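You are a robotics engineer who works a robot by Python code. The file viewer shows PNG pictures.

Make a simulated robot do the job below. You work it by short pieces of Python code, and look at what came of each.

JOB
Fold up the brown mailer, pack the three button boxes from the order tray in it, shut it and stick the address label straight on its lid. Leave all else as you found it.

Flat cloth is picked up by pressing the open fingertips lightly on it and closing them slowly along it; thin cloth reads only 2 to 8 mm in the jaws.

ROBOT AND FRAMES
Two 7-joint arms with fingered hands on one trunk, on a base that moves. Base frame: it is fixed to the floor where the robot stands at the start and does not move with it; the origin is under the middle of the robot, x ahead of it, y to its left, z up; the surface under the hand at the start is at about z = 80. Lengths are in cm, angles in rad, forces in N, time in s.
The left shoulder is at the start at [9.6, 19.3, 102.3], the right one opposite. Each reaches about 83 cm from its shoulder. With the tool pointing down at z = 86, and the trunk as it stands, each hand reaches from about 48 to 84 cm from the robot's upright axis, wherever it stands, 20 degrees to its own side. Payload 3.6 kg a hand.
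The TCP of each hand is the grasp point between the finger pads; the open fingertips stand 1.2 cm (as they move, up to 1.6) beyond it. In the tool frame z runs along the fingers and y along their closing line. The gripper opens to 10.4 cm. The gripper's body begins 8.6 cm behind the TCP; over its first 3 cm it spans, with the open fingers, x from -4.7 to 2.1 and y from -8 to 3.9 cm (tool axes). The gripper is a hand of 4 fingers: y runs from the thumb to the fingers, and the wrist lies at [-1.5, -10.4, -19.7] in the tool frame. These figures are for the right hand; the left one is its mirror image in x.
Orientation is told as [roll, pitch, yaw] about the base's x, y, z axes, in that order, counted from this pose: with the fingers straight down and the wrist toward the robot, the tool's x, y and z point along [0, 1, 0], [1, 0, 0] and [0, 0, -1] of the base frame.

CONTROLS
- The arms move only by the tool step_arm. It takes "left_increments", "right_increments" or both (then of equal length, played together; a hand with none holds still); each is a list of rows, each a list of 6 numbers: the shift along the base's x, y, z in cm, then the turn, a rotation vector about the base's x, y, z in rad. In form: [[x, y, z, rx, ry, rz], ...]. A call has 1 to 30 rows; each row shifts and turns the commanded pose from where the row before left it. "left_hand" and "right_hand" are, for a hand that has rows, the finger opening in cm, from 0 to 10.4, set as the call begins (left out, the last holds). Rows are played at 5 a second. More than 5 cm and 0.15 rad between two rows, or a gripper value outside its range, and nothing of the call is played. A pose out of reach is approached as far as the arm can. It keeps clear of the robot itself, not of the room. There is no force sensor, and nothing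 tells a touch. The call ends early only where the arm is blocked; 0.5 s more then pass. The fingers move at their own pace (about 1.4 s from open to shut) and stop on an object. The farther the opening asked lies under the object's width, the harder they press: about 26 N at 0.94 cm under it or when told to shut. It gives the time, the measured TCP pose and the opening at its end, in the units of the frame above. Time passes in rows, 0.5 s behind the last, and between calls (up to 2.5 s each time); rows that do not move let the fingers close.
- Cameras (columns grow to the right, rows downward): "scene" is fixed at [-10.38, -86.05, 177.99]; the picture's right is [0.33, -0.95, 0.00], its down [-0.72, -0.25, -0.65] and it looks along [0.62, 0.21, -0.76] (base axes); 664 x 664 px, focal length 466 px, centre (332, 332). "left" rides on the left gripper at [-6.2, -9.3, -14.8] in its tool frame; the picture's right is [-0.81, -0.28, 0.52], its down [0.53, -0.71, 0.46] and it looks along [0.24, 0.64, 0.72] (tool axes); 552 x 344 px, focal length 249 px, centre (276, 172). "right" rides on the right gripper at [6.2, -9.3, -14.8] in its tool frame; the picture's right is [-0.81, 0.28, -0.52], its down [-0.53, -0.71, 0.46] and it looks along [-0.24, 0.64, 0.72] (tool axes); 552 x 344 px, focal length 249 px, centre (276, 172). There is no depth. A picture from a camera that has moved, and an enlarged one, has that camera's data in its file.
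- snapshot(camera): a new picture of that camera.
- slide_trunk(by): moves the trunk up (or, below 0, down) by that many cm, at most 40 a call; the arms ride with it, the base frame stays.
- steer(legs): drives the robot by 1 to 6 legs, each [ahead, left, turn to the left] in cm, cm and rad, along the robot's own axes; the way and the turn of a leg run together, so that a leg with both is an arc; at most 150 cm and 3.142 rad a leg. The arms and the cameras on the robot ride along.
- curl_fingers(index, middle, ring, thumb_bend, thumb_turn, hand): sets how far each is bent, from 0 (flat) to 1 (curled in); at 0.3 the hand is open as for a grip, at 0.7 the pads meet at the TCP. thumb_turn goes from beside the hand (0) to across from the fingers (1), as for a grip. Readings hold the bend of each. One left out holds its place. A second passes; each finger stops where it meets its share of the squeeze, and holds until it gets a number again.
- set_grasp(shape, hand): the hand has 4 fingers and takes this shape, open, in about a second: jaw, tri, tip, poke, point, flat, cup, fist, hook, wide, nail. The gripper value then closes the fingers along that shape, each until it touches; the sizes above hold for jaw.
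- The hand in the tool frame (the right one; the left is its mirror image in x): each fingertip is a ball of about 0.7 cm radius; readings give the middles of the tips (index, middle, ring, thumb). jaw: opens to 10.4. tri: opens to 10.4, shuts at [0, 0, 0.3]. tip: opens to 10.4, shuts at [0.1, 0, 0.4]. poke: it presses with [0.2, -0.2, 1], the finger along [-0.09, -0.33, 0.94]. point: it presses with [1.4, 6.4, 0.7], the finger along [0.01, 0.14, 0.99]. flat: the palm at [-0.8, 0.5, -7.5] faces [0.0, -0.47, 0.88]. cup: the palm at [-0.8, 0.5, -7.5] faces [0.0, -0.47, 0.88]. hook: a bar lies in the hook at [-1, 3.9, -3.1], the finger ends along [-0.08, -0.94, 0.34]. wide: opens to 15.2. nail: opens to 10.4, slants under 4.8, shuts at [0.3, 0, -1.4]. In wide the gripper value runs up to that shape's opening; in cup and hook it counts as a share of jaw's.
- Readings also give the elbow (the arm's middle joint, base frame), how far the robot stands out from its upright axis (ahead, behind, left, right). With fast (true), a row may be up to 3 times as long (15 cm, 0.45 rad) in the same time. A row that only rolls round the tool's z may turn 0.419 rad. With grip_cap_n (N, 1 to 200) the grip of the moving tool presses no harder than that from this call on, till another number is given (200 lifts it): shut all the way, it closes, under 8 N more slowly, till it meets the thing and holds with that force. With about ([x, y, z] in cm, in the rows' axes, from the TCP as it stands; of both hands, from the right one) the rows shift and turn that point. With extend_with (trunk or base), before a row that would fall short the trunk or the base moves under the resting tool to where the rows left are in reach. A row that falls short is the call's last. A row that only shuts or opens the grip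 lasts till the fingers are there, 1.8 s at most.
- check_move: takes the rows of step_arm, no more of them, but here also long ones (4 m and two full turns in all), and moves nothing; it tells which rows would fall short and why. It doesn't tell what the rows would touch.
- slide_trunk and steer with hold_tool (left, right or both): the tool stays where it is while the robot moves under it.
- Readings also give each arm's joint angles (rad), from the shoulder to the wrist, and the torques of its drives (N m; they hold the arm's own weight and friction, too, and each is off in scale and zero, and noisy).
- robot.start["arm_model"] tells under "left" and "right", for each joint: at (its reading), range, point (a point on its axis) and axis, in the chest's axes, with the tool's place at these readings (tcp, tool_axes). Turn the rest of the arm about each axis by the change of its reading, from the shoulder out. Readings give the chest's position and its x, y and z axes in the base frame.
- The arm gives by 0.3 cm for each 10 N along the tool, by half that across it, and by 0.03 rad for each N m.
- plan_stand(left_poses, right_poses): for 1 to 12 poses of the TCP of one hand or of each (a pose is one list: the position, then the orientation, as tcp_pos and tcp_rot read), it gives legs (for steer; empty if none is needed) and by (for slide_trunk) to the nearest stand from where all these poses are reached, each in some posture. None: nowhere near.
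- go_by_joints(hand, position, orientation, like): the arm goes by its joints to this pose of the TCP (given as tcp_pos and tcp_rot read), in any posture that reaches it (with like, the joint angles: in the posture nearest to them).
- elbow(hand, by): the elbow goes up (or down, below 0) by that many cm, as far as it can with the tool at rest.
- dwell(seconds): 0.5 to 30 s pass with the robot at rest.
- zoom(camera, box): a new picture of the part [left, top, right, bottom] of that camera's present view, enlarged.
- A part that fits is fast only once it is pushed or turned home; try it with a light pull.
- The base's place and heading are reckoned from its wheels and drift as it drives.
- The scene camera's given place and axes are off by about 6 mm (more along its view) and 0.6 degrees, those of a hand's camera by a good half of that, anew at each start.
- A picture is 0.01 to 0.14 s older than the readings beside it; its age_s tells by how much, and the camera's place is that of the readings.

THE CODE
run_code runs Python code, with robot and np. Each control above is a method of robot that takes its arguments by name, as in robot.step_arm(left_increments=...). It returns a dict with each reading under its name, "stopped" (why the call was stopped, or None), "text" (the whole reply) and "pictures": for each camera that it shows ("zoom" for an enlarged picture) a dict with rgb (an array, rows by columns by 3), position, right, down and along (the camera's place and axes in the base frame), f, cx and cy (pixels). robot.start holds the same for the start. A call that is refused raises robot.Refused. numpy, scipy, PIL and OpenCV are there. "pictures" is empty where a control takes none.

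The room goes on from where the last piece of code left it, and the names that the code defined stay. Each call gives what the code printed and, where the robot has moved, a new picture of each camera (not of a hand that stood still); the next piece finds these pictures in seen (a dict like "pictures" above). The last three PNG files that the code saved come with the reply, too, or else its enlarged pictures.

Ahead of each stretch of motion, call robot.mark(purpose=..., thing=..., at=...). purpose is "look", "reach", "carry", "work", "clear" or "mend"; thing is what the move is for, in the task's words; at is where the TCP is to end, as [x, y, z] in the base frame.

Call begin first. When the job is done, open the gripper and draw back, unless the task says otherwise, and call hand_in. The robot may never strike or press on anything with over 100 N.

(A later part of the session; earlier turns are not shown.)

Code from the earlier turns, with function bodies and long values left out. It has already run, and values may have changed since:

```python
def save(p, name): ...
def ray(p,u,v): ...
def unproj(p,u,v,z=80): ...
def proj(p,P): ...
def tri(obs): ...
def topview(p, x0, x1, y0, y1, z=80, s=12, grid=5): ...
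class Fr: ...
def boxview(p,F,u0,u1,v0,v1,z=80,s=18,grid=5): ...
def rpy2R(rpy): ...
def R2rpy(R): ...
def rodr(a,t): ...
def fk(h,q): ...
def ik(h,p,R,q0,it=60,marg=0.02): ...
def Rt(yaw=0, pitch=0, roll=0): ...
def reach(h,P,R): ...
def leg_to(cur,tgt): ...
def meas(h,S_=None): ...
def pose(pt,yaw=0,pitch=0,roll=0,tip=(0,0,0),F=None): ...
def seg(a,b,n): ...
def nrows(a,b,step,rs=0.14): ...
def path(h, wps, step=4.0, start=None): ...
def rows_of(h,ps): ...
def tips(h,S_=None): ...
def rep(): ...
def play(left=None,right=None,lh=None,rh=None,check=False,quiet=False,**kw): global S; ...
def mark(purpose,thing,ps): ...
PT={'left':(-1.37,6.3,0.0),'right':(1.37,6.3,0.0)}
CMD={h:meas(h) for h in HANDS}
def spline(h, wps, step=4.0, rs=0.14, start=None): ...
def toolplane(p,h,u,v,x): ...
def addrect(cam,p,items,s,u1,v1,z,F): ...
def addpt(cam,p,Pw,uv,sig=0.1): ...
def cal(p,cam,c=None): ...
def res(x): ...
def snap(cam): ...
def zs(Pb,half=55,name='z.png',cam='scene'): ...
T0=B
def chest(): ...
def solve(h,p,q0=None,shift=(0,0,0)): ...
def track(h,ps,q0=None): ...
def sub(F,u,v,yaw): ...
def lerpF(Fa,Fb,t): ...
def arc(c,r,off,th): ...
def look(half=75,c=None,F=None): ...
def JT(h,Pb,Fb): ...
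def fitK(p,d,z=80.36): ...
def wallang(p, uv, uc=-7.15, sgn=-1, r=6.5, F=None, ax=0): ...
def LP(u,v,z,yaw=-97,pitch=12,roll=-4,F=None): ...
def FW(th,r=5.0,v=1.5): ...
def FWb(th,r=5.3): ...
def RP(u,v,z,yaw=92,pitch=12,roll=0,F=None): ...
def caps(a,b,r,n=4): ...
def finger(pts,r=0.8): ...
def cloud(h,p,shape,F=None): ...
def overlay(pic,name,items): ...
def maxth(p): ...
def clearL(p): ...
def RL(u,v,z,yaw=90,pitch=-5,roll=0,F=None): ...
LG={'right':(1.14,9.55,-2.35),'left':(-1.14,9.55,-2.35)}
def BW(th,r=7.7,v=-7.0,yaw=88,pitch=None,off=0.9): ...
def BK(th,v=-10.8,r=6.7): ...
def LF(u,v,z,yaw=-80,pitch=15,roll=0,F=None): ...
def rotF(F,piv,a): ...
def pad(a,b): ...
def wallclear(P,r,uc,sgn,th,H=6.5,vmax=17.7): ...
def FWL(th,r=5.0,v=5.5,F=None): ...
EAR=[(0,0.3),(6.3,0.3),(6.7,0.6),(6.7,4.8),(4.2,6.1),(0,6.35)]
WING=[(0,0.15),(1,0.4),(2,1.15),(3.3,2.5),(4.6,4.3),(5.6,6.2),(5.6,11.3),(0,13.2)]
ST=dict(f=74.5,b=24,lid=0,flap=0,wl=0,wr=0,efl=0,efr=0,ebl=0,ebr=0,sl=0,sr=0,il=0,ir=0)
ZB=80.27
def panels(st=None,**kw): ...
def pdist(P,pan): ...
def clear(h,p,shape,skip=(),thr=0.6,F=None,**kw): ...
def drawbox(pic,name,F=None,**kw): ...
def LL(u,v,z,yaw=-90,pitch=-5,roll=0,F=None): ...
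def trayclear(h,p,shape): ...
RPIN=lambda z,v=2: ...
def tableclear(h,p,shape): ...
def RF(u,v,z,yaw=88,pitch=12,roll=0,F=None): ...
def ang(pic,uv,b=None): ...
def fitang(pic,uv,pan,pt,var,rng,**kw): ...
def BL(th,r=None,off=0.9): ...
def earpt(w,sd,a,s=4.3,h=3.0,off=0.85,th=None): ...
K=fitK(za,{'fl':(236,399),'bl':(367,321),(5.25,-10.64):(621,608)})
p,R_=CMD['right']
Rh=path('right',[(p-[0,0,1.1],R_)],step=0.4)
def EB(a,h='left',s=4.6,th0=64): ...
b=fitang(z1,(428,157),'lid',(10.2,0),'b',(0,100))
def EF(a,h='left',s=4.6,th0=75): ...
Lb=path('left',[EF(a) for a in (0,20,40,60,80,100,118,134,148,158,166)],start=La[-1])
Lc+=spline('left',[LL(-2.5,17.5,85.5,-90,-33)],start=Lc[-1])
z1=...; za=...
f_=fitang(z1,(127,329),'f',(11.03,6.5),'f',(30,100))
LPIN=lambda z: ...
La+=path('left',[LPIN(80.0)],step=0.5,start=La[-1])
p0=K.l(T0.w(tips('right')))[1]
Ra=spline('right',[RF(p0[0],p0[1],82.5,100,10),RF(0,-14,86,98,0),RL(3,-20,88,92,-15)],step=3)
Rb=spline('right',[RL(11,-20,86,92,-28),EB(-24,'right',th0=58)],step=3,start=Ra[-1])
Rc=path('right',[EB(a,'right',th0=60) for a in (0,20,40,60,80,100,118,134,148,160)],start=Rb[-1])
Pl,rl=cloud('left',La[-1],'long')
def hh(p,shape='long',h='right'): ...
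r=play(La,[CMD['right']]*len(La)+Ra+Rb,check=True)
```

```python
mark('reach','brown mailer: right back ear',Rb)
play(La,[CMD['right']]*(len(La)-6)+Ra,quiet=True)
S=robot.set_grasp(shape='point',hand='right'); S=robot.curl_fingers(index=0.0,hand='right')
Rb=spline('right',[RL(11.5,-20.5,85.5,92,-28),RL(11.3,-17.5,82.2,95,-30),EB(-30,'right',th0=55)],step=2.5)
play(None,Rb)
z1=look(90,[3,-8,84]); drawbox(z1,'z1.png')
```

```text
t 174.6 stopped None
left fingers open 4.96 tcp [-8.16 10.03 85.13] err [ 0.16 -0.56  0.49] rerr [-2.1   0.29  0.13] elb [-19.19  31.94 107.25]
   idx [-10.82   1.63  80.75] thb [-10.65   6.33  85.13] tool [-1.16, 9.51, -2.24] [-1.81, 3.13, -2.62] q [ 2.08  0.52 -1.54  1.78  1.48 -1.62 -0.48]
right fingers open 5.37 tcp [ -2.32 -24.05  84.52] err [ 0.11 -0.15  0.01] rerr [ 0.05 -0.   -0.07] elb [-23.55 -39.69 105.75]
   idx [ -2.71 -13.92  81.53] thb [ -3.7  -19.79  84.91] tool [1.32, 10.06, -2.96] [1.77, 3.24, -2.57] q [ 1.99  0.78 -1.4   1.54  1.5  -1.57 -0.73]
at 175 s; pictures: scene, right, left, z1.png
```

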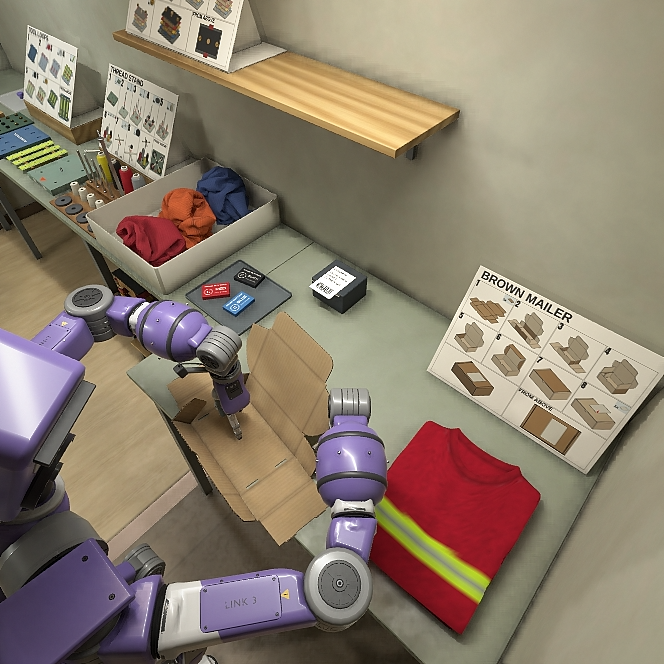

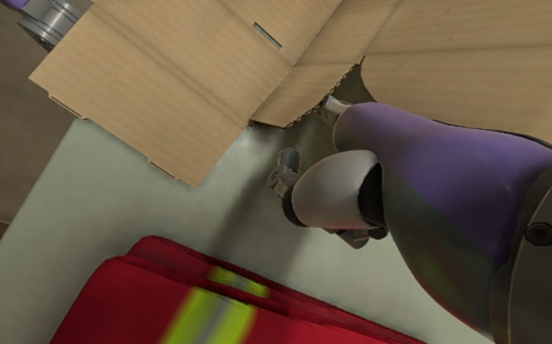

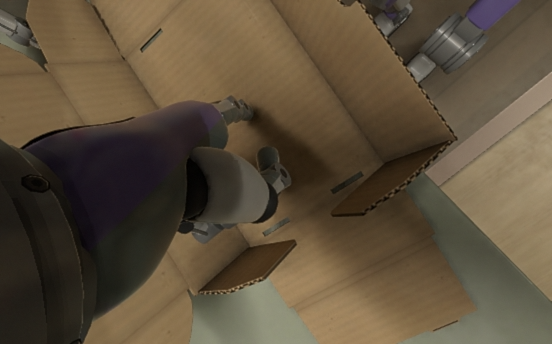

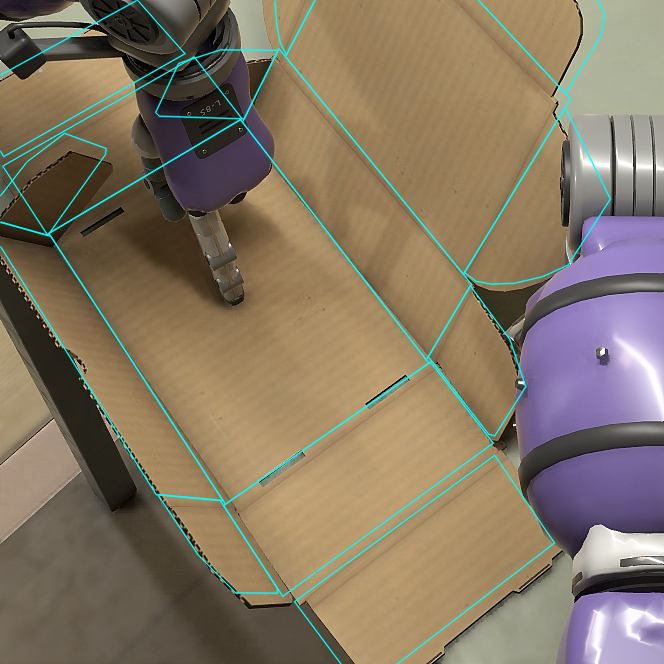

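```python
K=fitK(z1,{'fl':(102,221),'fr':(281,468),'br':(387,391)})
p,R_=CMD['left']; Lh=path('left',[(p+K.R@np.array([0,0.45,-0.6]),R_)],step=0.3)
Rc=[CMD['right']]+path('right',[EB(a,'right',th0=60) for a in (-12,8,26,44,62,80,100,118,134,148,158,165)])
Rd=path('right',[EB(a,'right',th0=60) for a in (143,120,98,78,60)],start=Rc[-1]); Rd+=spline('right',[RL(3,-18,85.5,85,-33)],start=Rd[-1])
r=play(Lh,Rc+Rd,check=True)
if 'every row' in r['text']:
    mark('work','brown mailer: fold the right back ear',Rc)
    play(Lh,Rc)
    pa=snap('left'); save(pa,'za.png')
    mark('clear','brown mailer: right back ear',Rd)
    play(None,Rd)
    pl=snap('left'); drawbox(pl,'z1.png',ebr=80)
```

```text
K in T0 [-11.15   1.04] yaw -8.73 res 0.08
23 rows: every row is in reach
left fingertips at the last pose, as now bent (base frame): [[32.2, -47.1, 79.5], [37.0, -43.8, 88.9], [38.2, -44.7, 89.5], [34.3, -42.9, 84.0]]
right fingertips at the last pose, as now bent (base frame): [[25.0, -64.1, 86.0], [22.1, -71.9, 94.0], [23.3, -72.8, 94.6], [20.8, -69.0, 89.2]]
t 178.2 stopped None
left fingers open 5.11 tcp [-8.19 10.45 84.8 ] err [ 0.06 -0.58  0.76] rerr [-3.44  0.61  0.09] elb [-19.38  32.6  106.97]
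   idx [-10.91   1.64  80.79] thb [-10.68   6.75  84.9 ] tool [-1.14, 9.66, -2.56] [-1.81, 3.13, -2.62] q [ 2.07  0.54 -1.54  1.78  1.49 -1.6  -0.5 ]
right fingers open 4.08 tcp [-12.14 -12.85  86.93] err [-0.   -0.01  0.06] rerr [-0.21  0.14 -0.13] elb [-22.78 -38.56 105.88]
   idx [-6.26 -7.1  83.47] thb [-9.66 -9.12 87.3 ] tool [1.61, 8.64, -1.53] [1.77, 3.24, -2.57] q [ 2.    0.73 -1.38  1.94  1.46 -1.64  0.61]
t 180.7 stopped None
left fingers open 5.34 tcp [-8.28 10.39 84.72] err [-0.03 -0.65  0.68] rerr [-3.21  0.62  0.01] elb [-19.61  32.6  106.97]
   idx [-11.16   1.27  80.7 ] thb [-10.78   6.69  84.81] tool [-1.22, 9.91, -2.8] [-1.81, 3.13, -2.62] q [ 2.07  0.54 -1.54  1.78  1.49 -1.6  -0.5 ]
right fingers open 4.98 tcp [-11.93 -26.5   88.82] err [0.08 0.   0.09] rerr [0.13 0.31 0.07] elb [-30.02 -45.58 107.07]
   idx [-10.85 -17.09  85.76] thb [-12.68 -22.08  89.23] tool [1.15, 9.56, -2.54] [1.77, 3.24, -2.57] q [ 2.    1.05 -1.32  1.97  1.58 -1.65 -0.43]
at 181 s; pictures: scene, right, left, za.png, z1.png
```

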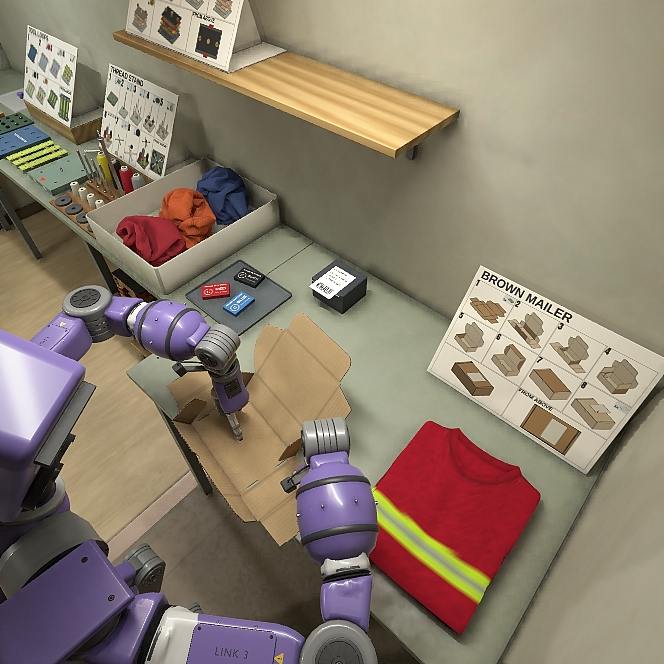

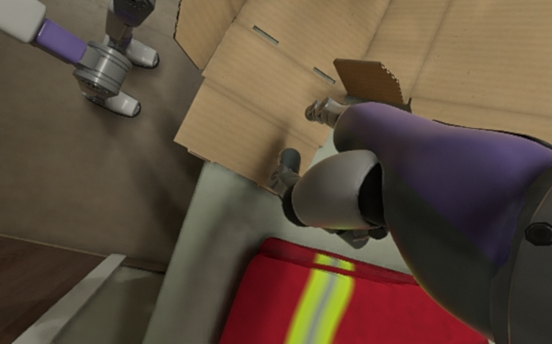

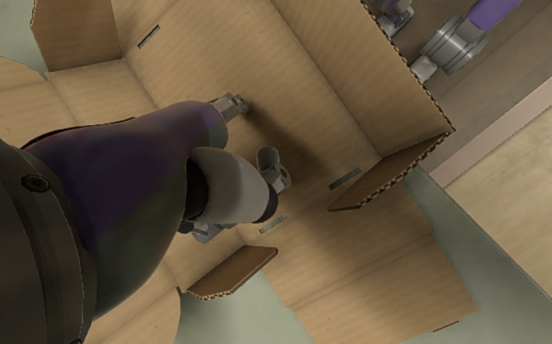

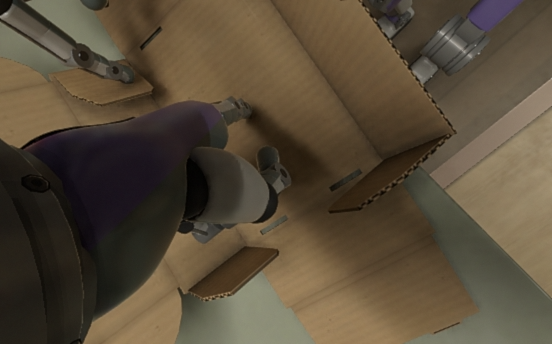

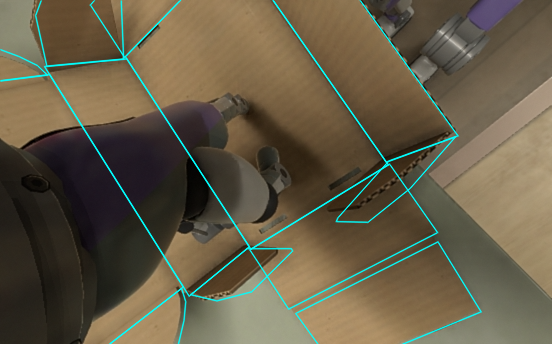

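```python
z1=look(130,[4,0,86]); save(z1,'z1.png'); pr=snap('right')
K=fitK(pl,{'fl':(344,179),'bl':(273,224),'br':(149,37)})
X,e=tri([(pl,47,77),(pr,408,108)]); X=K.l(X); print(X,e,np.degrees(np.arctan2(X[2]-80.3,X[0]-7.15)))
b=fitang(pl,(181,289),'lid',(10.2,0),'b',(0,100)); print(b)
drawbox(z1,'z1.png',b=b[0],ebr=80)
```

```text
K in T0 [-11.08   0.82] yaw -8.65 res 0.02
[ 12.13 -11.12  84.6 ] [0.050626843540403255, 0.05062684354041031] 40.84934993637209
(52.5, 4.0)
at 181 s; pictures: z1.png
```

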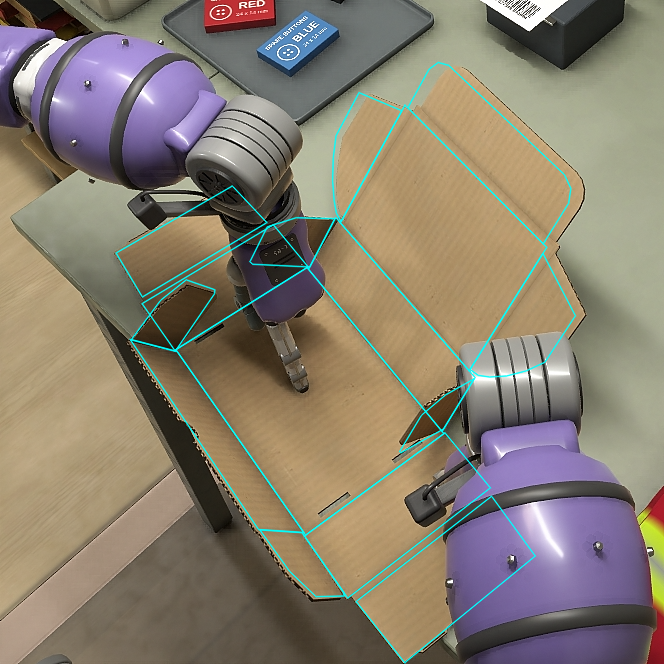

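```python
ST.update(b=47,ebr=84,efl=84,ebl=81,lid=-2)
def vestclear(h,p,shape):
    P,r=cloud(h,p,shape,T0); d=np.maximum(np.maximum([-10.8,-70,70]-P,P-[35,-28.5,83.5]),0); return round(float((np.linalg.norm(d,axis=1)-r).min()),1)
def BR(th,r=10.0,off=0.9,v=-11):
    t=np.radians(th); return RL(7.15+r*np.cos(t)+off*np.sin(t),v,80.3+r*np.sin(t)-off*np.cos(t),np.interp(th,[20,80],[88,100]),np.interp(th,[15,50,90],[-14,5,0]))
Ra=spline('right',[RL(12.5,-19.5,84.5,88,-22),RL(15.8,-16.5,82.6,88,-17),RL(16,-11.2,82,88,-14)],step=2.5)
Rb=path('right',[BR(t) for t in (32,44,56,68,78,86)],start=Ra[-1])
Rc=path('right',[BR(t) for t in (78,69,60)],start=Rb[-1]); Rc+=spline('right',[RL(13.5,-18,87.5,95,-8),RL(8,-20.5,86.5,90,-22),RL(-6,-20.5,85.5,85,-33),RL(-11,-19.5,84,85,-33),EF(-26,'right',th0=61)],step=3.5,start=Rc[-1])
for b in (40,50): print([clear('right',p,'long',thr=0.8,b=b) for p in Ra])
print([vestclear('right',p,'long') for p in Ra+Rb+Rc]); print([clear('right',p,'long',thr=0.6,b=66) for p in Rc[3:]])
print(clear('left',meas('left'),'long',thr=3,b=90,lid=5,skip=('base',)))
r=play(None,Ra+Rb+Rc,check=True)
```

```text
[{}, {}, {}, {}, {}, {}, {}, {}, {'wr': (0.3, 45)}]
[{}, {}, {}, {}, {}, {}, {}, {}, {}]
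[5.5, 4.5, 3.7, 3.1, 2.7, 1.8, 2.1, 3.0, 4.5, 4.6, 4.8, 4.9, 5.8, 7.1, 8.1, 8.7, 8.1, 7.2, 6.2, 4.8, 4.1, 4.5, 4.6, 4.6, 4.8, 5.4, 6.7, 9.0, 11.6, 12.9, 13.5]
[{}, {}, {}, {}, {}, {}, {}, {}, {}, {}, {}, {'efr': (0.2, 46)}]
{'b': (1.8, 26), 'lid': (-0.4, 13), 'wl': (1.8, 12), 'flap': (-2.7, 14)}
31 rows: right hand would fall short: row 30 (row 30: joint 4 at its end (1 is at the shoulder); short by 0.7 cm and 0.0 rad; the last pose is in reach with the trunk moved by 5.0 cm; with extend_with the robot looks for a place from which the rows are in reach)
right fingertips at the last pose, as now bent (base frame): [[12.2, -57.8, 83.5], [9.8, -64.6, 91.8], [11.0, -65.5, 92.4], [8.5, -61.7, 87.0]]
at 181 s; pictures: scene
```

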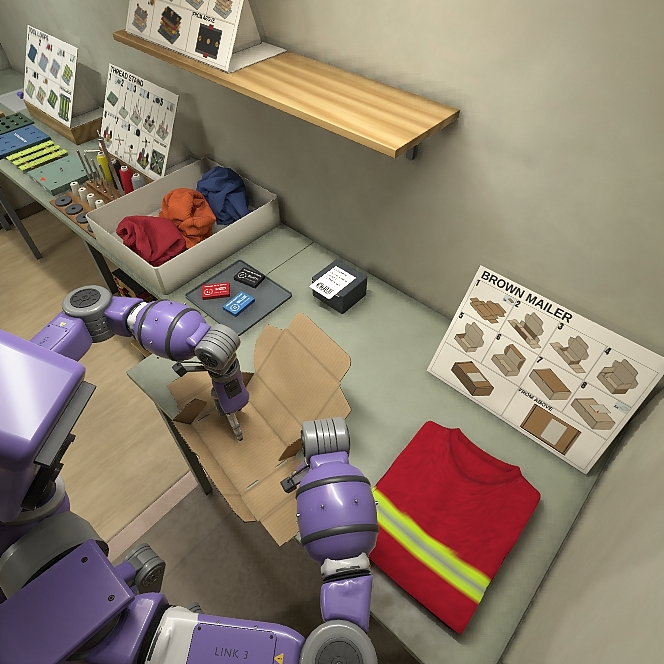

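```python
import dis
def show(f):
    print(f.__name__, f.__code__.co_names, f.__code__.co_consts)
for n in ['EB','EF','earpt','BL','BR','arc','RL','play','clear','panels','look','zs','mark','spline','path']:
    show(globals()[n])
print(LG, PT)
print(ST)
print(len(Ra),len(Rb),len(Rc))
print(type(Ra[0]), Ra[0])
look(90)
```

```text
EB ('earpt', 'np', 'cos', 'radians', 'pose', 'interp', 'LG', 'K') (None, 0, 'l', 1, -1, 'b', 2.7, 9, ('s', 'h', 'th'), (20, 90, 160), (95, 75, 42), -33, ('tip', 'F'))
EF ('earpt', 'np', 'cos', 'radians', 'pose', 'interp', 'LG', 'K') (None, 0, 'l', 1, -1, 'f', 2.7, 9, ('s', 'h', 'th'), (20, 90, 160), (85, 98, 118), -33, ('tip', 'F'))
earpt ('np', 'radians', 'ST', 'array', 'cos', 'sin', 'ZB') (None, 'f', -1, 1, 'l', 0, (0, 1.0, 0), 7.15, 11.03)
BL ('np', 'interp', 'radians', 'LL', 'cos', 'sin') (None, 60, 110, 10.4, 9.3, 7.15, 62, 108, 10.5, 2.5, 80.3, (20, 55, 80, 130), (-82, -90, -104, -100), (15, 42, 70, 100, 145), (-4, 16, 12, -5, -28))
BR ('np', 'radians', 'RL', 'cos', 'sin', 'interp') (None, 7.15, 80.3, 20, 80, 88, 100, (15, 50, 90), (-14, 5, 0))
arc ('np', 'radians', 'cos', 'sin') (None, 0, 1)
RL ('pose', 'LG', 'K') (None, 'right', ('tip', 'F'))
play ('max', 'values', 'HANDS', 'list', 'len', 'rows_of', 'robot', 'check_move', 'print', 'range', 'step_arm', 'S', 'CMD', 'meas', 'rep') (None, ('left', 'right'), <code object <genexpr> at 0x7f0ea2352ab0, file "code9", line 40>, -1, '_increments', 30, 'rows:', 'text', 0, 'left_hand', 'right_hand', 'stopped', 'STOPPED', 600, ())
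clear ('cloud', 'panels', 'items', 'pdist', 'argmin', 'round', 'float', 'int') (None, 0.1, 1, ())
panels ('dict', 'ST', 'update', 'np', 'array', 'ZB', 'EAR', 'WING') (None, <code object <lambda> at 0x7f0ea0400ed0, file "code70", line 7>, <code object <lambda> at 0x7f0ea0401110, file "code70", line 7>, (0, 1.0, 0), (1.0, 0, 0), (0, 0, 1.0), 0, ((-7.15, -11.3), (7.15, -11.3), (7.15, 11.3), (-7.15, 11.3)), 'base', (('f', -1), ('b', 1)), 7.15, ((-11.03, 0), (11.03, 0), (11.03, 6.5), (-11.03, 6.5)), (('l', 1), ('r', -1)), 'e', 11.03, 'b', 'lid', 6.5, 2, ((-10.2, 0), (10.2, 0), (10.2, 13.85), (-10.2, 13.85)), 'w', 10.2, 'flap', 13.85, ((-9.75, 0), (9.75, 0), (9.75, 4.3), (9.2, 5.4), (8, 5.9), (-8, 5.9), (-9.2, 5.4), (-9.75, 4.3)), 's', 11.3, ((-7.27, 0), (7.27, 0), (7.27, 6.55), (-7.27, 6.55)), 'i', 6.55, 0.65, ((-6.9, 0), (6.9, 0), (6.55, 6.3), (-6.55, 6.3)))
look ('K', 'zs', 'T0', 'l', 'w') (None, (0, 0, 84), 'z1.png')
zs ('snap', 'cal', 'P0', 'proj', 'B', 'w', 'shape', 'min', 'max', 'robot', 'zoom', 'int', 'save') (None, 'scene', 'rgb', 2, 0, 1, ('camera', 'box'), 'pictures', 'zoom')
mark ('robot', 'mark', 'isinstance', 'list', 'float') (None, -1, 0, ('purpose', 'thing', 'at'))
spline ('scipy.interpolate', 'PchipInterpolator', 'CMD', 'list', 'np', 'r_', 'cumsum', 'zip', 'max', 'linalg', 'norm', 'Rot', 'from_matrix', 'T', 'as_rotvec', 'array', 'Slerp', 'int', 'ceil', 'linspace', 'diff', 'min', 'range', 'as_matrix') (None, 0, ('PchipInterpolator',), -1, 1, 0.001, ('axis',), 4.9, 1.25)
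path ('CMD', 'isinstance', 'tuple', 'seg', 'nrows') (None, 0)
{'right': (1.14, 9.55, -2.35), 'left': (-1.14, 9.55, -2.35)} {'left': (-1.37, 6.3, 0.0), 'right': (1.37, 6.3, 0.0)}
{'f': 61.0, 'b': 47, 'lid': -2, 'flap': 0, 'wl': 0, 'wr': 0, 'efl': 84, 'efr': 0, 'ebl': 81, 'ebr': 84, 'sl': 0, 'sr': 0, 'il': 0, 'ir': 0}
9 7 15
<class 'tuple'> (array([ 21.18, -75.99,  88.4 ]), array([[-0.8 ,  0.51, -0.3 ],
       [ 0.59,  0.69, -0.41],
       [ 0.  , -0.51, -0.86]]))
at 181 s; pictures: z1.png
```

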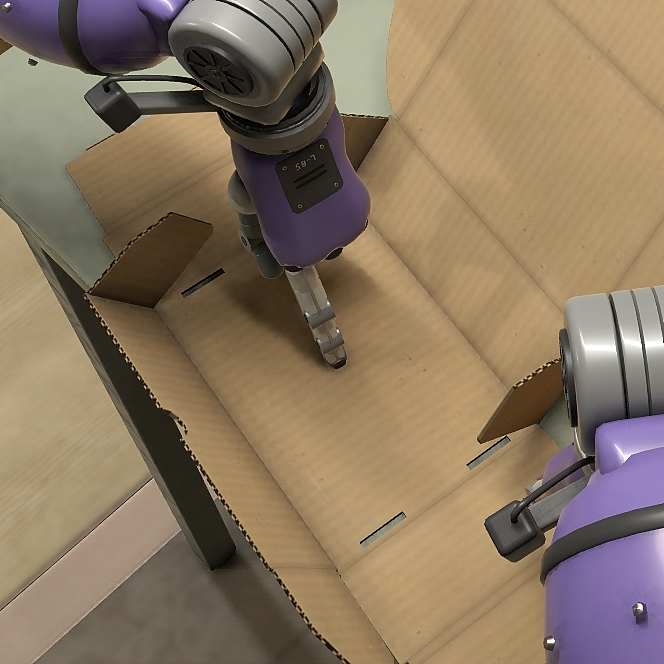

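```python
p=snap('scene'); 
from PIL import Image
Image.fromarray(p['rgb']).resize((1000,1000)).save('full.png')
def tipK(p,h='right',tip=None,F=None):
    F=F or K
    t=np.array(LG[h] if tip is None else tip)
    return F.l(p[0]+p[1]@t)
def desc(ps,h='right',tip=None):
    for i,p in enumerate(ps):
        z=p[1][:,2]; y=p[1][:,1]
        print(i,np.round(tipK(p,h,tip),1),'pitch',round(np.degrees(np.arcsin(y[2])),0),'yawK',round(np.degrees(np.arctan2(y[1],y[0])-K.yaw),0) if hasattr(K,'yaw') else '')
print(vars(K))
desc(Ra);desc(Rb);desc(Rc)
```

```text
{'c': array([ 31.4 , -48.64,   0.  ]), 'yaw': np.float64(-0.559321721525144), 'R': array([[ 0.85,  0.53,  0.  ],
       [-0.53,  0.85, -0.  ],
       [-0.  ,  0.  ,  1.  ]])}
0 [  5.4 -19.1  85.6] pitch -31.0 yawK 86.0
1 [  7.8 -20.   85.4] pitch -28.0 yawK 86.0
2 [  9.9 -20.3  85.1] pitch -26.0 yawK 87.0
3 [ 11.7 -19.9  84.7] pitch -23.0 yawK 88.0
4 [ 13.3 -18.9  84.2] pitch -21.0 yawK 88.0
5 [ 14.9 -17.5  83.1] pitch -19.0 yawK 88.0
6 [ 16.1 -16.1  82.5] pitch -17.0 yawK 88.0
7 [ 16.4 -13.9  82.1] pitch -15.0 yawK 88.0
8 [ 16.  -11.2  82. ] pitch -14.0 yawK 88.0
0 [ 16.1 -11.1  83.4] pitch -9.0 yawK 89.0
1 [ 16.1 -11.   84.8] pitch -5.0 yawK 90.0
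2 [ 15.  -11.   86.6] pitch 2.0 yawK 93.0
3 [ 13.5 -11.   88.1] pitch 4.0 yawK 95.0
4 [ 11.7 -11.   89.2] pitch 3.0 yawK 98.0
5 [ 10.1 -11.   89.9] pitch 2.0 yawK 100.0
6 [  8.7 -11.   90.2] pitch 0.0 yawK 100.0
0 [ 10.1 -11.   89.9] pitch 2.0 yawK 100.0
1 [ 11.6 -11.   89.3] pitch 3.0 yawK 98.0
2 [ 12.9 -11.   88.5] pitch 4.0 yawK 96.0
3 [ 14.2 -14.9  88. ] pitch -1.0 yawK 96.0
4 [ 13.9 -17.6  87.6] pitch -7.0 yawK 95.0
5 [ 11.9 -18.8  87.2] pitch -13.0 yawK 93.0
6 [  9.  -20.1  86.8] pitch -20.0 yawK 91.0
7 [  6.2 -21.   86.4] pitch -24.0 yawK 89.0
8 [  3.1 -21.2  86.3] pitch -26.0 yawK 88.0
9 [ -0.2 -21.1  86.1] pitch -28.0 yawK 87.0
10 [ -3.4 -20.8  85.8] pitch -31.0 yawK 86.0
11 [ -6.6 -20.4  85.5] pitch -33.0 yawK 85.0
12 [-10.1 -20.1  84.5] pitch -33.0 yawK 85.0
13 [-11.4 -18.2  83.3] pitch -33.0 yawK 85.0
14 [-10.7 -14.8  81.8] pitch -33.0 yawK 85.0
at 181 s; pictures: full.png
```

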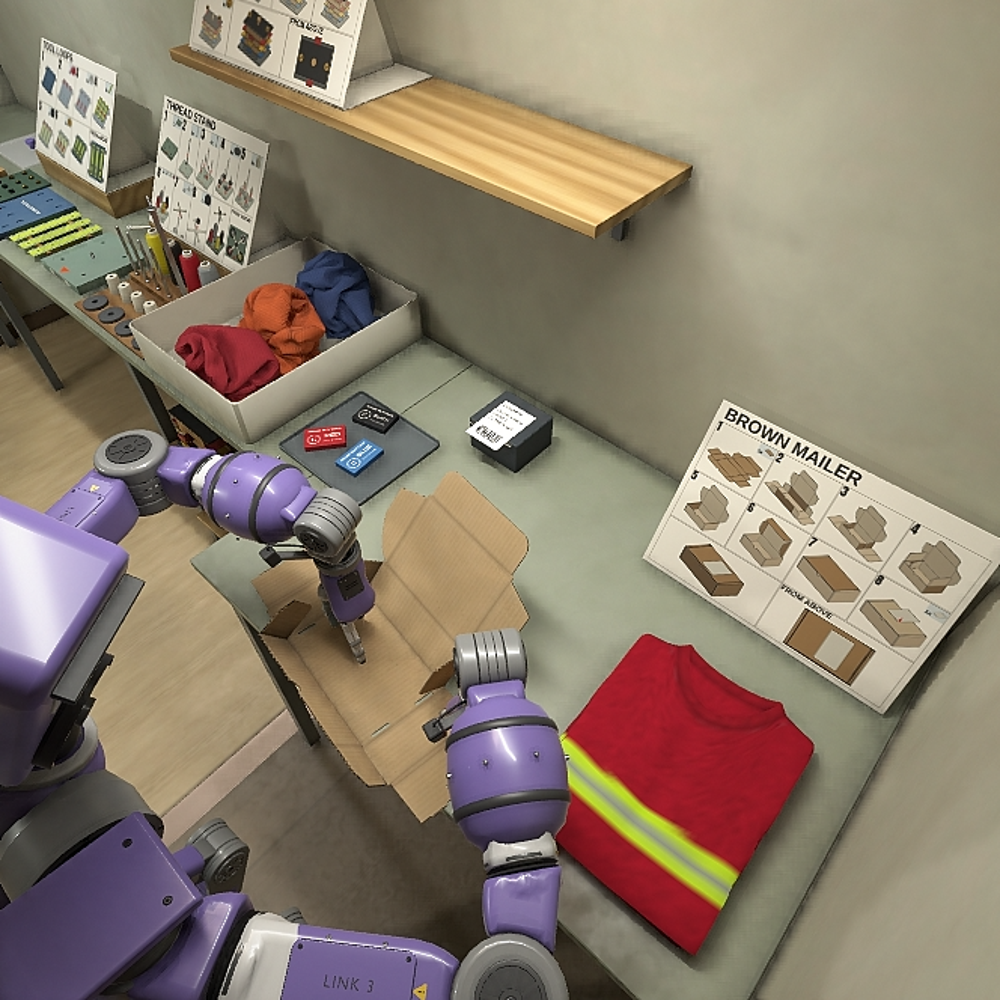

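```python
r=robot.zoom(camera='scene',box=[425,260,665,480][:2]+[664,480]); Image.fromarray(r['pictures']['zoom']['rgb']).resize((1100,int(1100*r['pictures']['zoom']['rgb'].shape[0]/r['pictures']['zoom']['rgb'].shape[1]))).save('c1.png')
r=robot.zoom(camera='scene',box=[445,280,555,390]); Image.fromarray(r['pictures']['zoom']['rgb']).save('c2.png')
r=robot.zoom(camera='scene',box=[510,335,650,475]); Image.fromarray(r['pictures']['zoom']['rgb']).save('c3.png')
```

```text
at 181 s; pictures: c1.png, c2.png, c3.png
```

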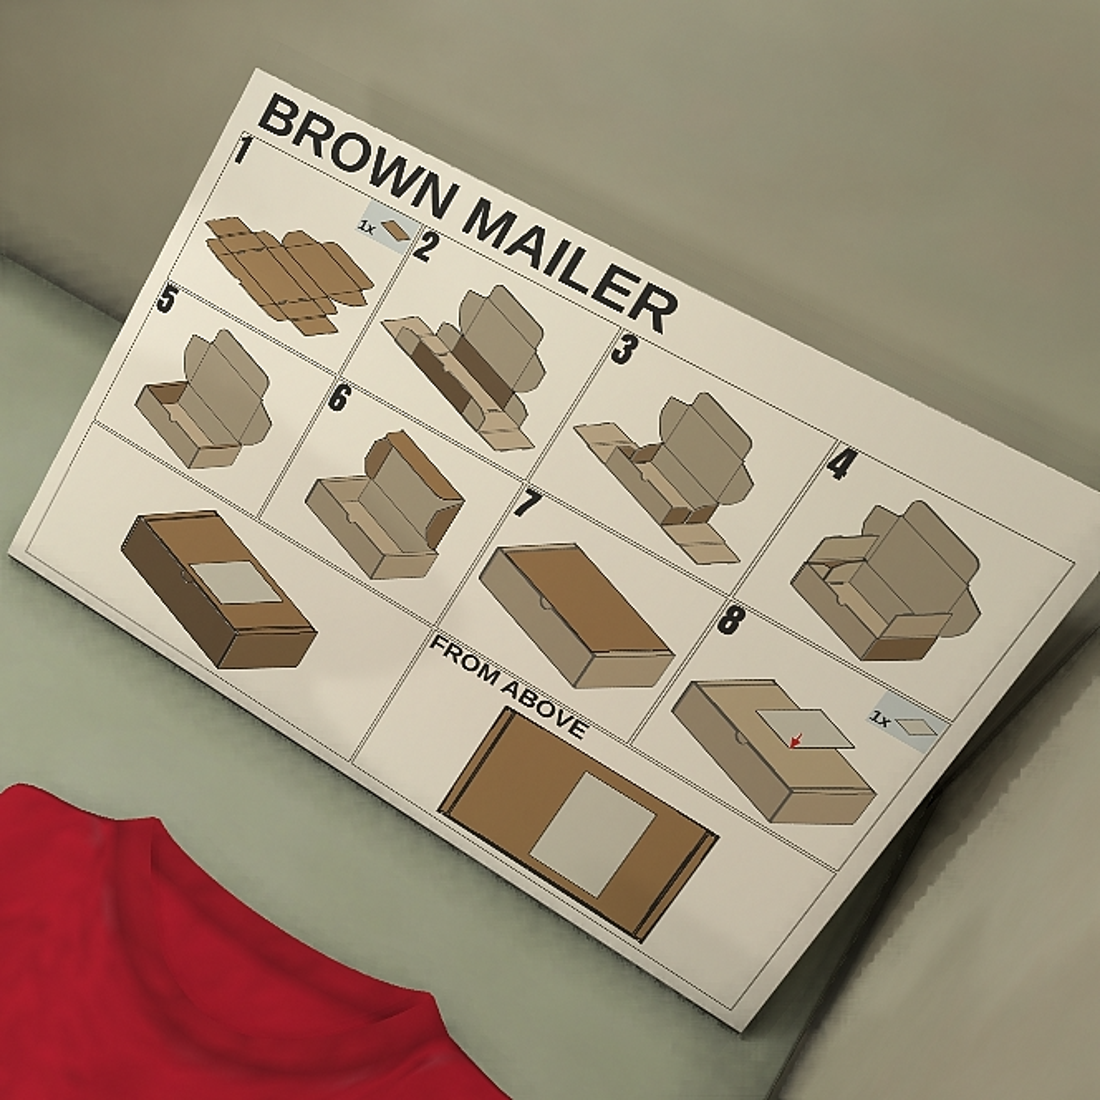

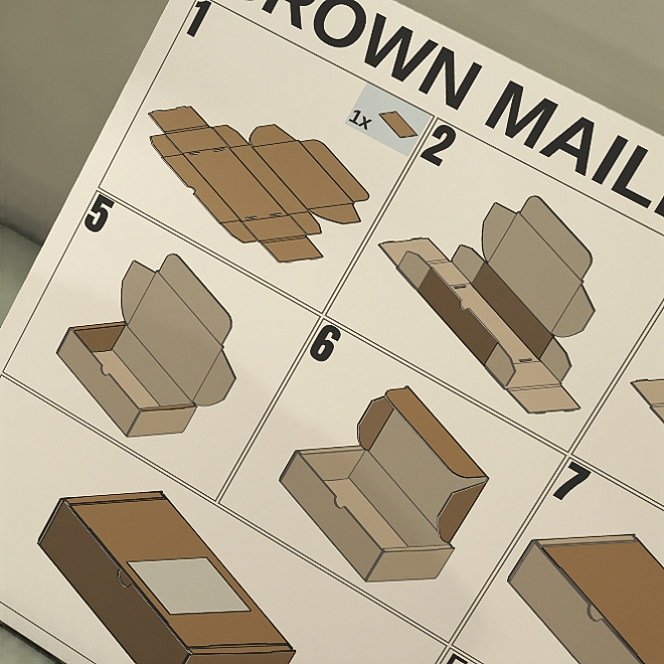

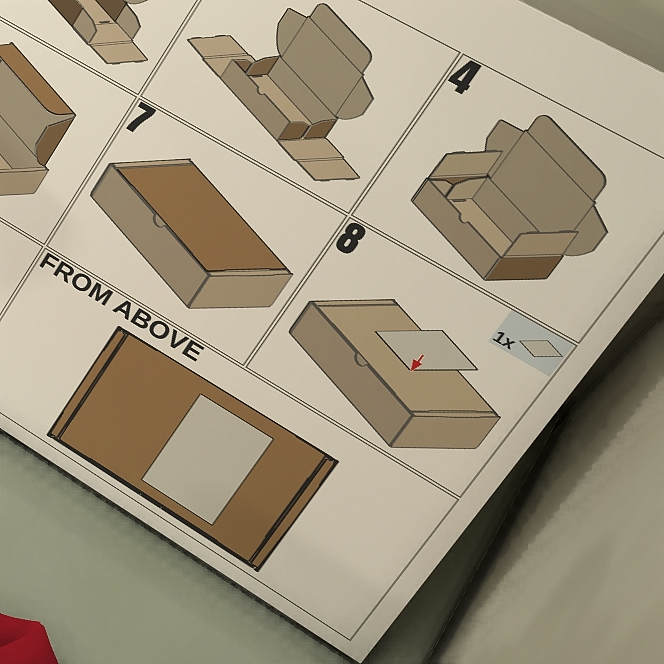

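```python
def EFr(a,s=4.6,th0=64,h=2.7):
    th=th0+9*(1-np.cos(np.radians(max(a,0))))/2*2*0.5
    pt=earpt('f','r',a,s=s,h=h,th=th)
    return pose(pt,np.interp(a,(10,90,160),(91,100,118)),np.interp(a,(0,70),(-20,-33)),tip=LG['right'],F=K)
for a in (-26,0,30,60,90,120,150,166):
    p1=EF(a,'right',th0=64); p2=EFr(a)
    print(a,np.round(tipK(p1),2),np.round(tipK(p2),2))
for a in (-26,0,30,60,90,120,150,166):
    p2=EFr(a)
    print(a,clear('right',p2,'long',thr=1.0,f=64,b=66,efr=max(a,0)),tableclear('right',p2,'long'))
```

```text
-26 [-10.63 -14.79  81.98] [-10.83 -14.79  81.48]
0 [ -8.75 -15.63  82.6 ] [ -9.1  -15.63  82.32]
30 [ -6.51 -15.44  83.32] [ -6.9  -15.44  83.38]
60 [ -4.83 -14.07  84.09] [ -4.98 -14.07  84.17]
90 [ -4.2  -11.88  84.71] [ -3.86 -11.88  84.47]
120 [-4.72 -9.47 84.83] [-3.88 -9.47 84.27]
150 [-6.13 -7.47 84.2 ] [-5.07 -7.47 83.76]
166 [-7.1  -6.77 83.59] [-6.09 -6.77 83.42]
-26 {'efr': (0.5, 46)} 3.5
0 {'efr': (-0.7, 48)} 3.8
30 {'efr': (-0.3, 48)} 2.9
60 {'efr': (-0.3, 52)} 3.3
90 {'efr': (-0.3, 52)} 3.6
120 {'efr': (-0.1, 52)} 3.4
150 {'efr': (0.1, 52)} 2.8
166 {'efr': (0.2, 52)} 2.5
at 181 s; pictures: none, as the robot has not moved
```

```python
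def EFr(a,s=4.6,th0=65,h=2.7):
    th=th0+9*np.cos(np.radians(a))
    pt=earpt('f','r',a,s=s,h=h,th=th)
    return pose(pt,np.interp(a,(10,90,160),(91,100,118)),np.interp(a,(0,70),(-20,-33)),tip=LG['right'],F=K)
Rb=path('right',[BR(t) for t in (32,42,52,62,71,79)],step=2.0,start=Ra[-1])
desc(Rb)
# ease back and go round
Rc=path('right',[BR(70),BR(60),BR(52)],step=2.0,start=Rb[-1])
Rd=spline('right',[RL(13.8,-17,88,95,-5),RL(8,-20.3,86.8,92,-18),RL(-3,-21,86,91,-20),RL(-10,-20,84.5,91,-20),RL(-12,-17.5,82.6,91,-20)],step=4.0,start=Rc[-1])
desc(Rc);desc(Rd)
for i,p in enumerate(Ra):
    print('a',i,clear('right',p,'long',thr=1.0),round(vestclear('right',p,'long'),1) if True else '',tableclear('right',p,'long'))
for i,p in enumerate(Rd):
    print('d',i,clear('right',p,'long',thr=1.0,b=66),tableclear('right',p,'long'))
play(right=Ra+Rb+Rc+Rd[:30-len(Ra+Rb+Rc)],check=True)
```

```text
0 [ 16.1 -11.1  83.4] pitch -9.0 yawK 89.0
1 [ 16.1 -11.   84.8] pitch -5.0 yawK 90.0
2 [ 15.2 -11.   86.3] pitch 1.0 yawK 92.0
3 [ 14.  -11.   87.6] pitch 5.0 yawK 94.0
4 [ 12.6 -11.   88.7] pitch 4.0 yawK 96.0
5 [ 11.3 -11.   89.5] pitch 2.0 yawK 98.0
6 [  9.9 -11.   89.9] pitch 1.0 yawK 100.0
0 [ 11.4 -11.   89.4] pitch 3.0 yawK 98.0
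1 [ 12.9 -11.   88.5] pitch 4.0 yawK 96.0
2 [ 14.  -11.   87.6] pitch 5.0 yawK 94.0
0 [ 14.7 -14.9  88. ] pitch -1.0 yawK 95.0
1 [ 13.5 -17.2  87.9] pitch -6.0 yawK 95.0
2 [ 10.7 -18.8  87.5] pitch -12.0 yawK 93.0
3 [  7.6 -20.5  86.8] pitch -18.0 yawK 92.0
4 [  4.2 -21.2  86.6] pitch -19.0 yawK 92.0
5 [  0.5 -21.2  86.3] pitch -19.0 yawK 91.0
6 [ -3.1 -21.   86. ] pitch -20.0 yawK 91.0
7 [ -7.  -20.9  85.4] pitch -20.0 yawK 91.0
8 [-10.1 -19.9  84.5] pitch -20.0 yawK 91.0
9 [-12.  -17.5  82.6] pitch -20.0 yawK 91.0
a 0 {} 5.5 4.7
a 1 {} 4.5 4.5
a 2 {} 3.7 4.3
a 3 {} 3.1 3.9
a 4 {} 2.7 3.3
a 5 {} 1.8 2.2
a 6 {} 2.1 1.6
a 7 {} 3.0 1.2
a 8 {'wr': (0.7, 3)} 4.5 1.2
d 0 {} 6.8
d 1 {} 7.1
d 2 {} 6.7
d 3 {} 5.9
d 4 {} 5.7
d 5 {} 5.5
d 6 {} 5.1
d 7 {} 5.2
d 8 {} 6.2
d 9 {} 5.3
29 rows: every row is in reach
right fingertips at the last pose, as now bent (base frame): [[12.0, -57.0, 82.8], [9.5, -65.4, 89.4], [10.7, -66.3, 90.0], [8.4, -61.8, 85.1]]
at 181 s; pictures: scene
```

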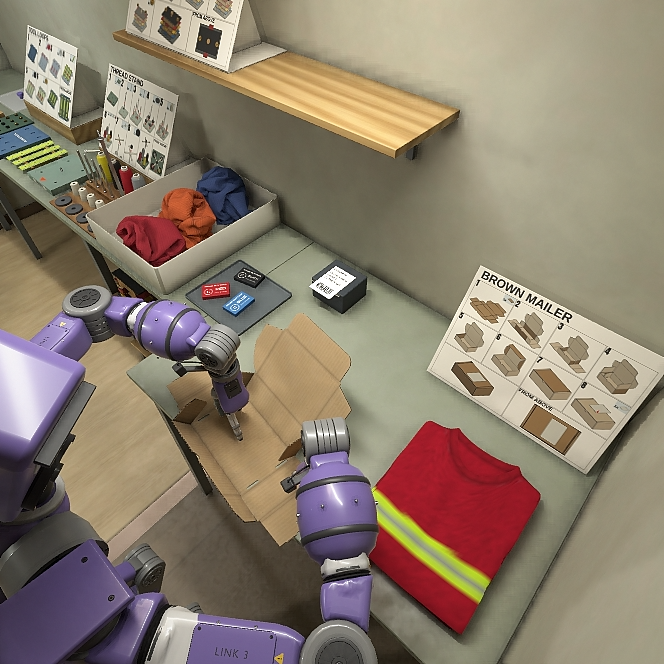

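```python
mark('reach','brown mailer back wall',Ra); play(right=Ra,quiet=True)
mark('work','brown mailer back wall',Rb); play(right=Rb+Rc,quiet=True)
mark('reach','brown mailer front right ear',Rd); play(right=Rd)
look(110)
```

```text
t 187.9 stopped None
left fingers open 5.3 tcp [-8.28 10.41 84.71] err [-0.03 -0.63  0.67] rerr [-3.52  0.5  -0.02] elb [-19.29  32.57 106.65]
   idx [-11.13   1.3   80.73] thb [-10.78   6.71  84.81] tool [-1.21, 9.89, -2.77] [-1.81, 3.13, -2.62] q [ 2.06  0.54 -1.54  1.78  1.48 -1.6  -0.5 ]
right fingers open 5.0 tcp [-25.77 -24.64  83.71] err [-0.02 -0.13  0.05] rerr [-0.21  0.14 -0.09] elb [-42.1  -50.34 107.28]
   idx [-25.58 -14.73  82.79] thb [-26.99 -20.51  85.  ] tool [1.15, 9.56, -2.54] [1.77, 3.24, -2.57] q [ 1.7   1.48 -1.25  2.5   1.57 -1.26 -0.45]
at 188 s; pictures: scene, right, z1.png
```

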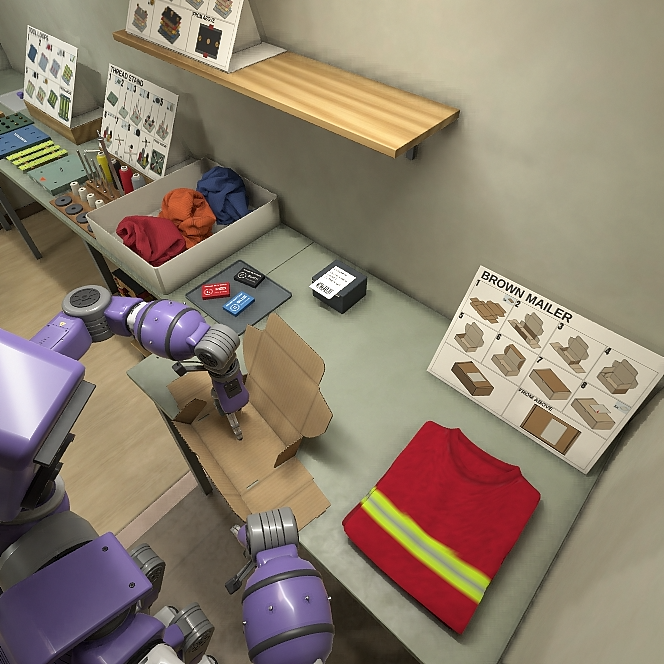

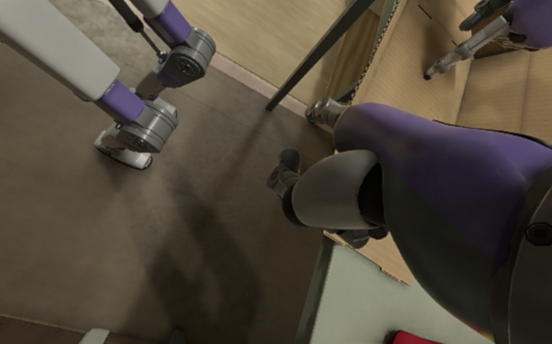

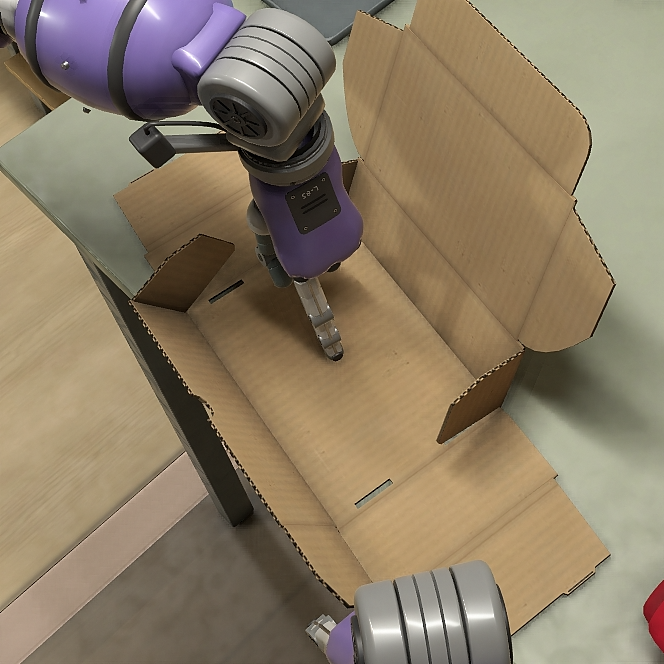

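```python
z=look(110)
print(type(z))
print(fitK(z,{'fl':(188,311),'fr':(339,530),'br':(501,407)}))
print(fitang(z,(523,348),'b',(-11.03,6.5),'b',(40,90)))
print(fitang(z,(131,299),'f',(11.03,6.5),'f',(40,90)))
drawbox(z,'o.png',b=64)
```

```text
<class 'dict'>
K in T0 [-12.63   0.93] yaw -2.04 res 2.79
<Fr object at 0x7f0ea0482750>
(67.0, 0.8)
(60.0, 0.1)
at 188 s; pictures: z1.png, o.png
```

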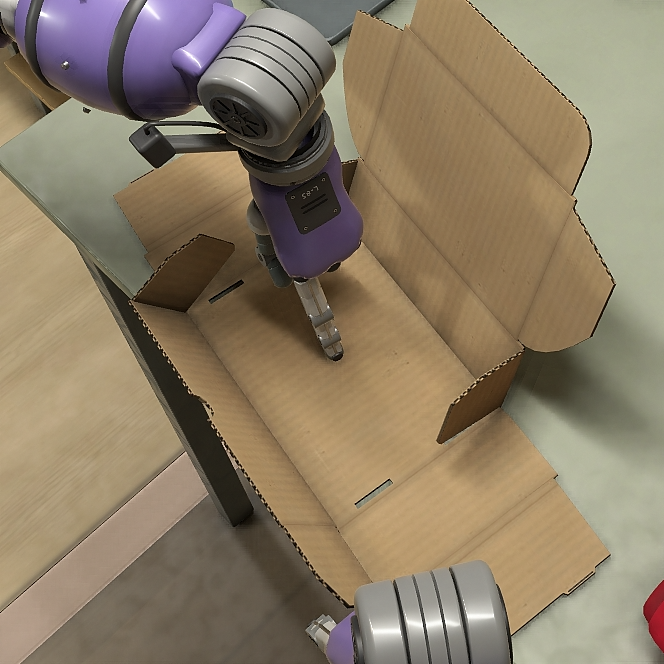

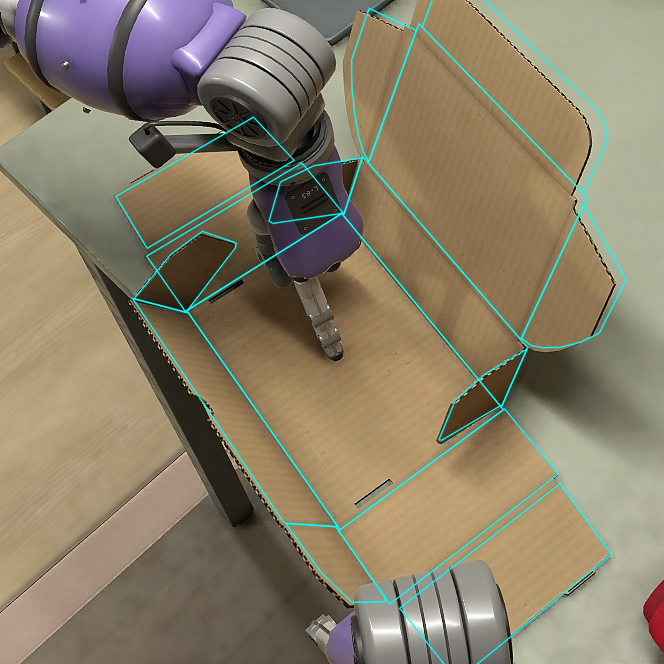

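```python
ST.update(b=67,f=60,lid=0)
print(vars(K), EAR, WING, ZB)
for th in (55,60,66,75,85):
    t=np.radians(th)
    print(th,[ (round(7.15+h*np.cos(t)-s*np.sin(t),1), round(h*np.sin(t)+s*np.cos(t),1)) for s,h in EAR])
E1=path('right',[EFr(-26,th0=60)],step=3)
E2=path('right',[EFr(a) for a in (0,20,40,60,80,100,120,140,155,166)],step=2.0,start=E1[-1])
E3=path('right',[EFr(a) for a in (145,120,95,75)],step=2.5,start=E2[-1])
desc(E1+E2+E3)
play(right=E1+E2+E3,check=True)
```

```text
{'c': array([ 31.4 , -48.64,   0.  ]), 'yaw': np.float64(-0.559321721525144), 'R': array([[ 0.85,  0.53,  0.  ],
       [-0.53,  0.85, -0.  ],
       [-0.  ,  0.  ,  1.  ]])} [(0, 0.3), (6.3, 0.3), (6.7, 0.6), (6.7, 4.8), (4.2, 6.1), (0, 6.35)] [(0, 0.15), (1, 0.4), (2, 1.15), (3.3, 2.5), (4.6, 4.3), (5.6, 6.2), (5.6, 11.3), (0, 13.2)] 80.27
55 [(np.float64(7.3), np.float64(0.2)), (np.float64(2.2), np.float64(3.9)), (np.float64(2.0), np.float64(4.3)), (np.float64(4.4), np.float64(7.8)), (np.float64(7.2), np.float64(7.4)), (np.float64(10.8), np.float64(5.2))]
60 [(np.float64(7.3), np.float64(0.3)), (np.float64(1.8), np.float64(3.4)), (np.float64(1.6), np.float64(3.9)), (np.float64(3.7), np.float64(7.5)), (np.float64(6.6), np.float64(7.4)), (np.float64(10.3), np.float64(5.5))]
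66 [(np.float64(7.3), np.float64(0.3)), (np.float64(1.5), np.float64(2.8)), (np.float64(1.3), np.float64(3.3)), (np.float64(3.0), np.float64(7.1)), (np.float64(5.8), np.float64(7.3)), (np.float64(9.7), np.float64(5.8))]
75 [(np.float64(7.2), np.float64(0.3)), (np.float64(1.1), np.float64(1.9)), (np.float64(0.8), np.float64(2.3)), (np.float64(1.9), np.float64(6.4)), (np.float64(4.7), np.float64(7.0)), (np.float64(8.8), np.float64(6.1))]
85 [(np.float64(7.2), np.float64(0.3)), (np.float64(0.9), np.float64(0.8)), (np.float64(0.5), np.float64(1.2)), (np.float64(0.9), np.float64(5.4)), (np.float64(3.5), np.float64(6.4)), (np.float64(7.7), np.float64(6.3))]
0 [-11.4 -16.1  82.2] pitch -20.0 yawK 91.0
1 [-10.7 -14.8  81.7] pitch -20.0 yawK 91.0
2 [ -9.7 -15.2  82.2] pitch -20.0 yawK 91.0
3 [ -8.7 -15.6  82.6] pitch -20.0 yawK 91.0
4 [ -7.9 -15.6  82.9] pitch -22.0 yawK 92.0
5 [ -7.2 -15.6  83.1] pitch -24.0 yawK 92.0
6 [ -6.5 -15.4  83.3] pitch -26.0 yawK 93.0
7 [ -5.8 -15.1  83.6] pitch -27.0 yawK 94.0
8 [ -5.3 -14.6  83.8] pitch -29.0 yawK 95.0
9 [ -4.8 -14.1  84. ] pitch -31.0 yawK 97.0
10 [ -4.2 -12.7  84.5] pitch -33.0 yawK 99.0
11 [ -4.2 -11.1  84.8] pitch -33.0 yawK 103.0
12 [-4.6 -9.5 84.8] pitch -33.0 yawK 108.0
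13 [-5.5 -8.1 84.5] pitch -33.0 yawK 113.0
14 [-6.4 -7.2 84. ] pitch -33.0 yawK 117.0
15 [-7.  -6.8 83.6] pitch -33.0 yawK 118.0
16 [-5.8 -7.7 84.3] pitch -33.0 yawK 114.0
17 [-4.6 -9.5 84.8] pitch -33.0 yawK 108.0
18 [ -4.1 -11.5  84.7] pitch -33.0 yawK 101.0
19 [ -4.3 -13.   84.4] pitch -33.0 yawK 98.0
20 rows: every row is in reach
right fingertips at the last pose, as now bent (base frame): [[20.9, -57.2, 84.6], [20.2, -64.4, 93.0], [21.6, -65.0, 93.5], [18.2, -61.9, 88.2]]
at 188 s; pictures: scene
```

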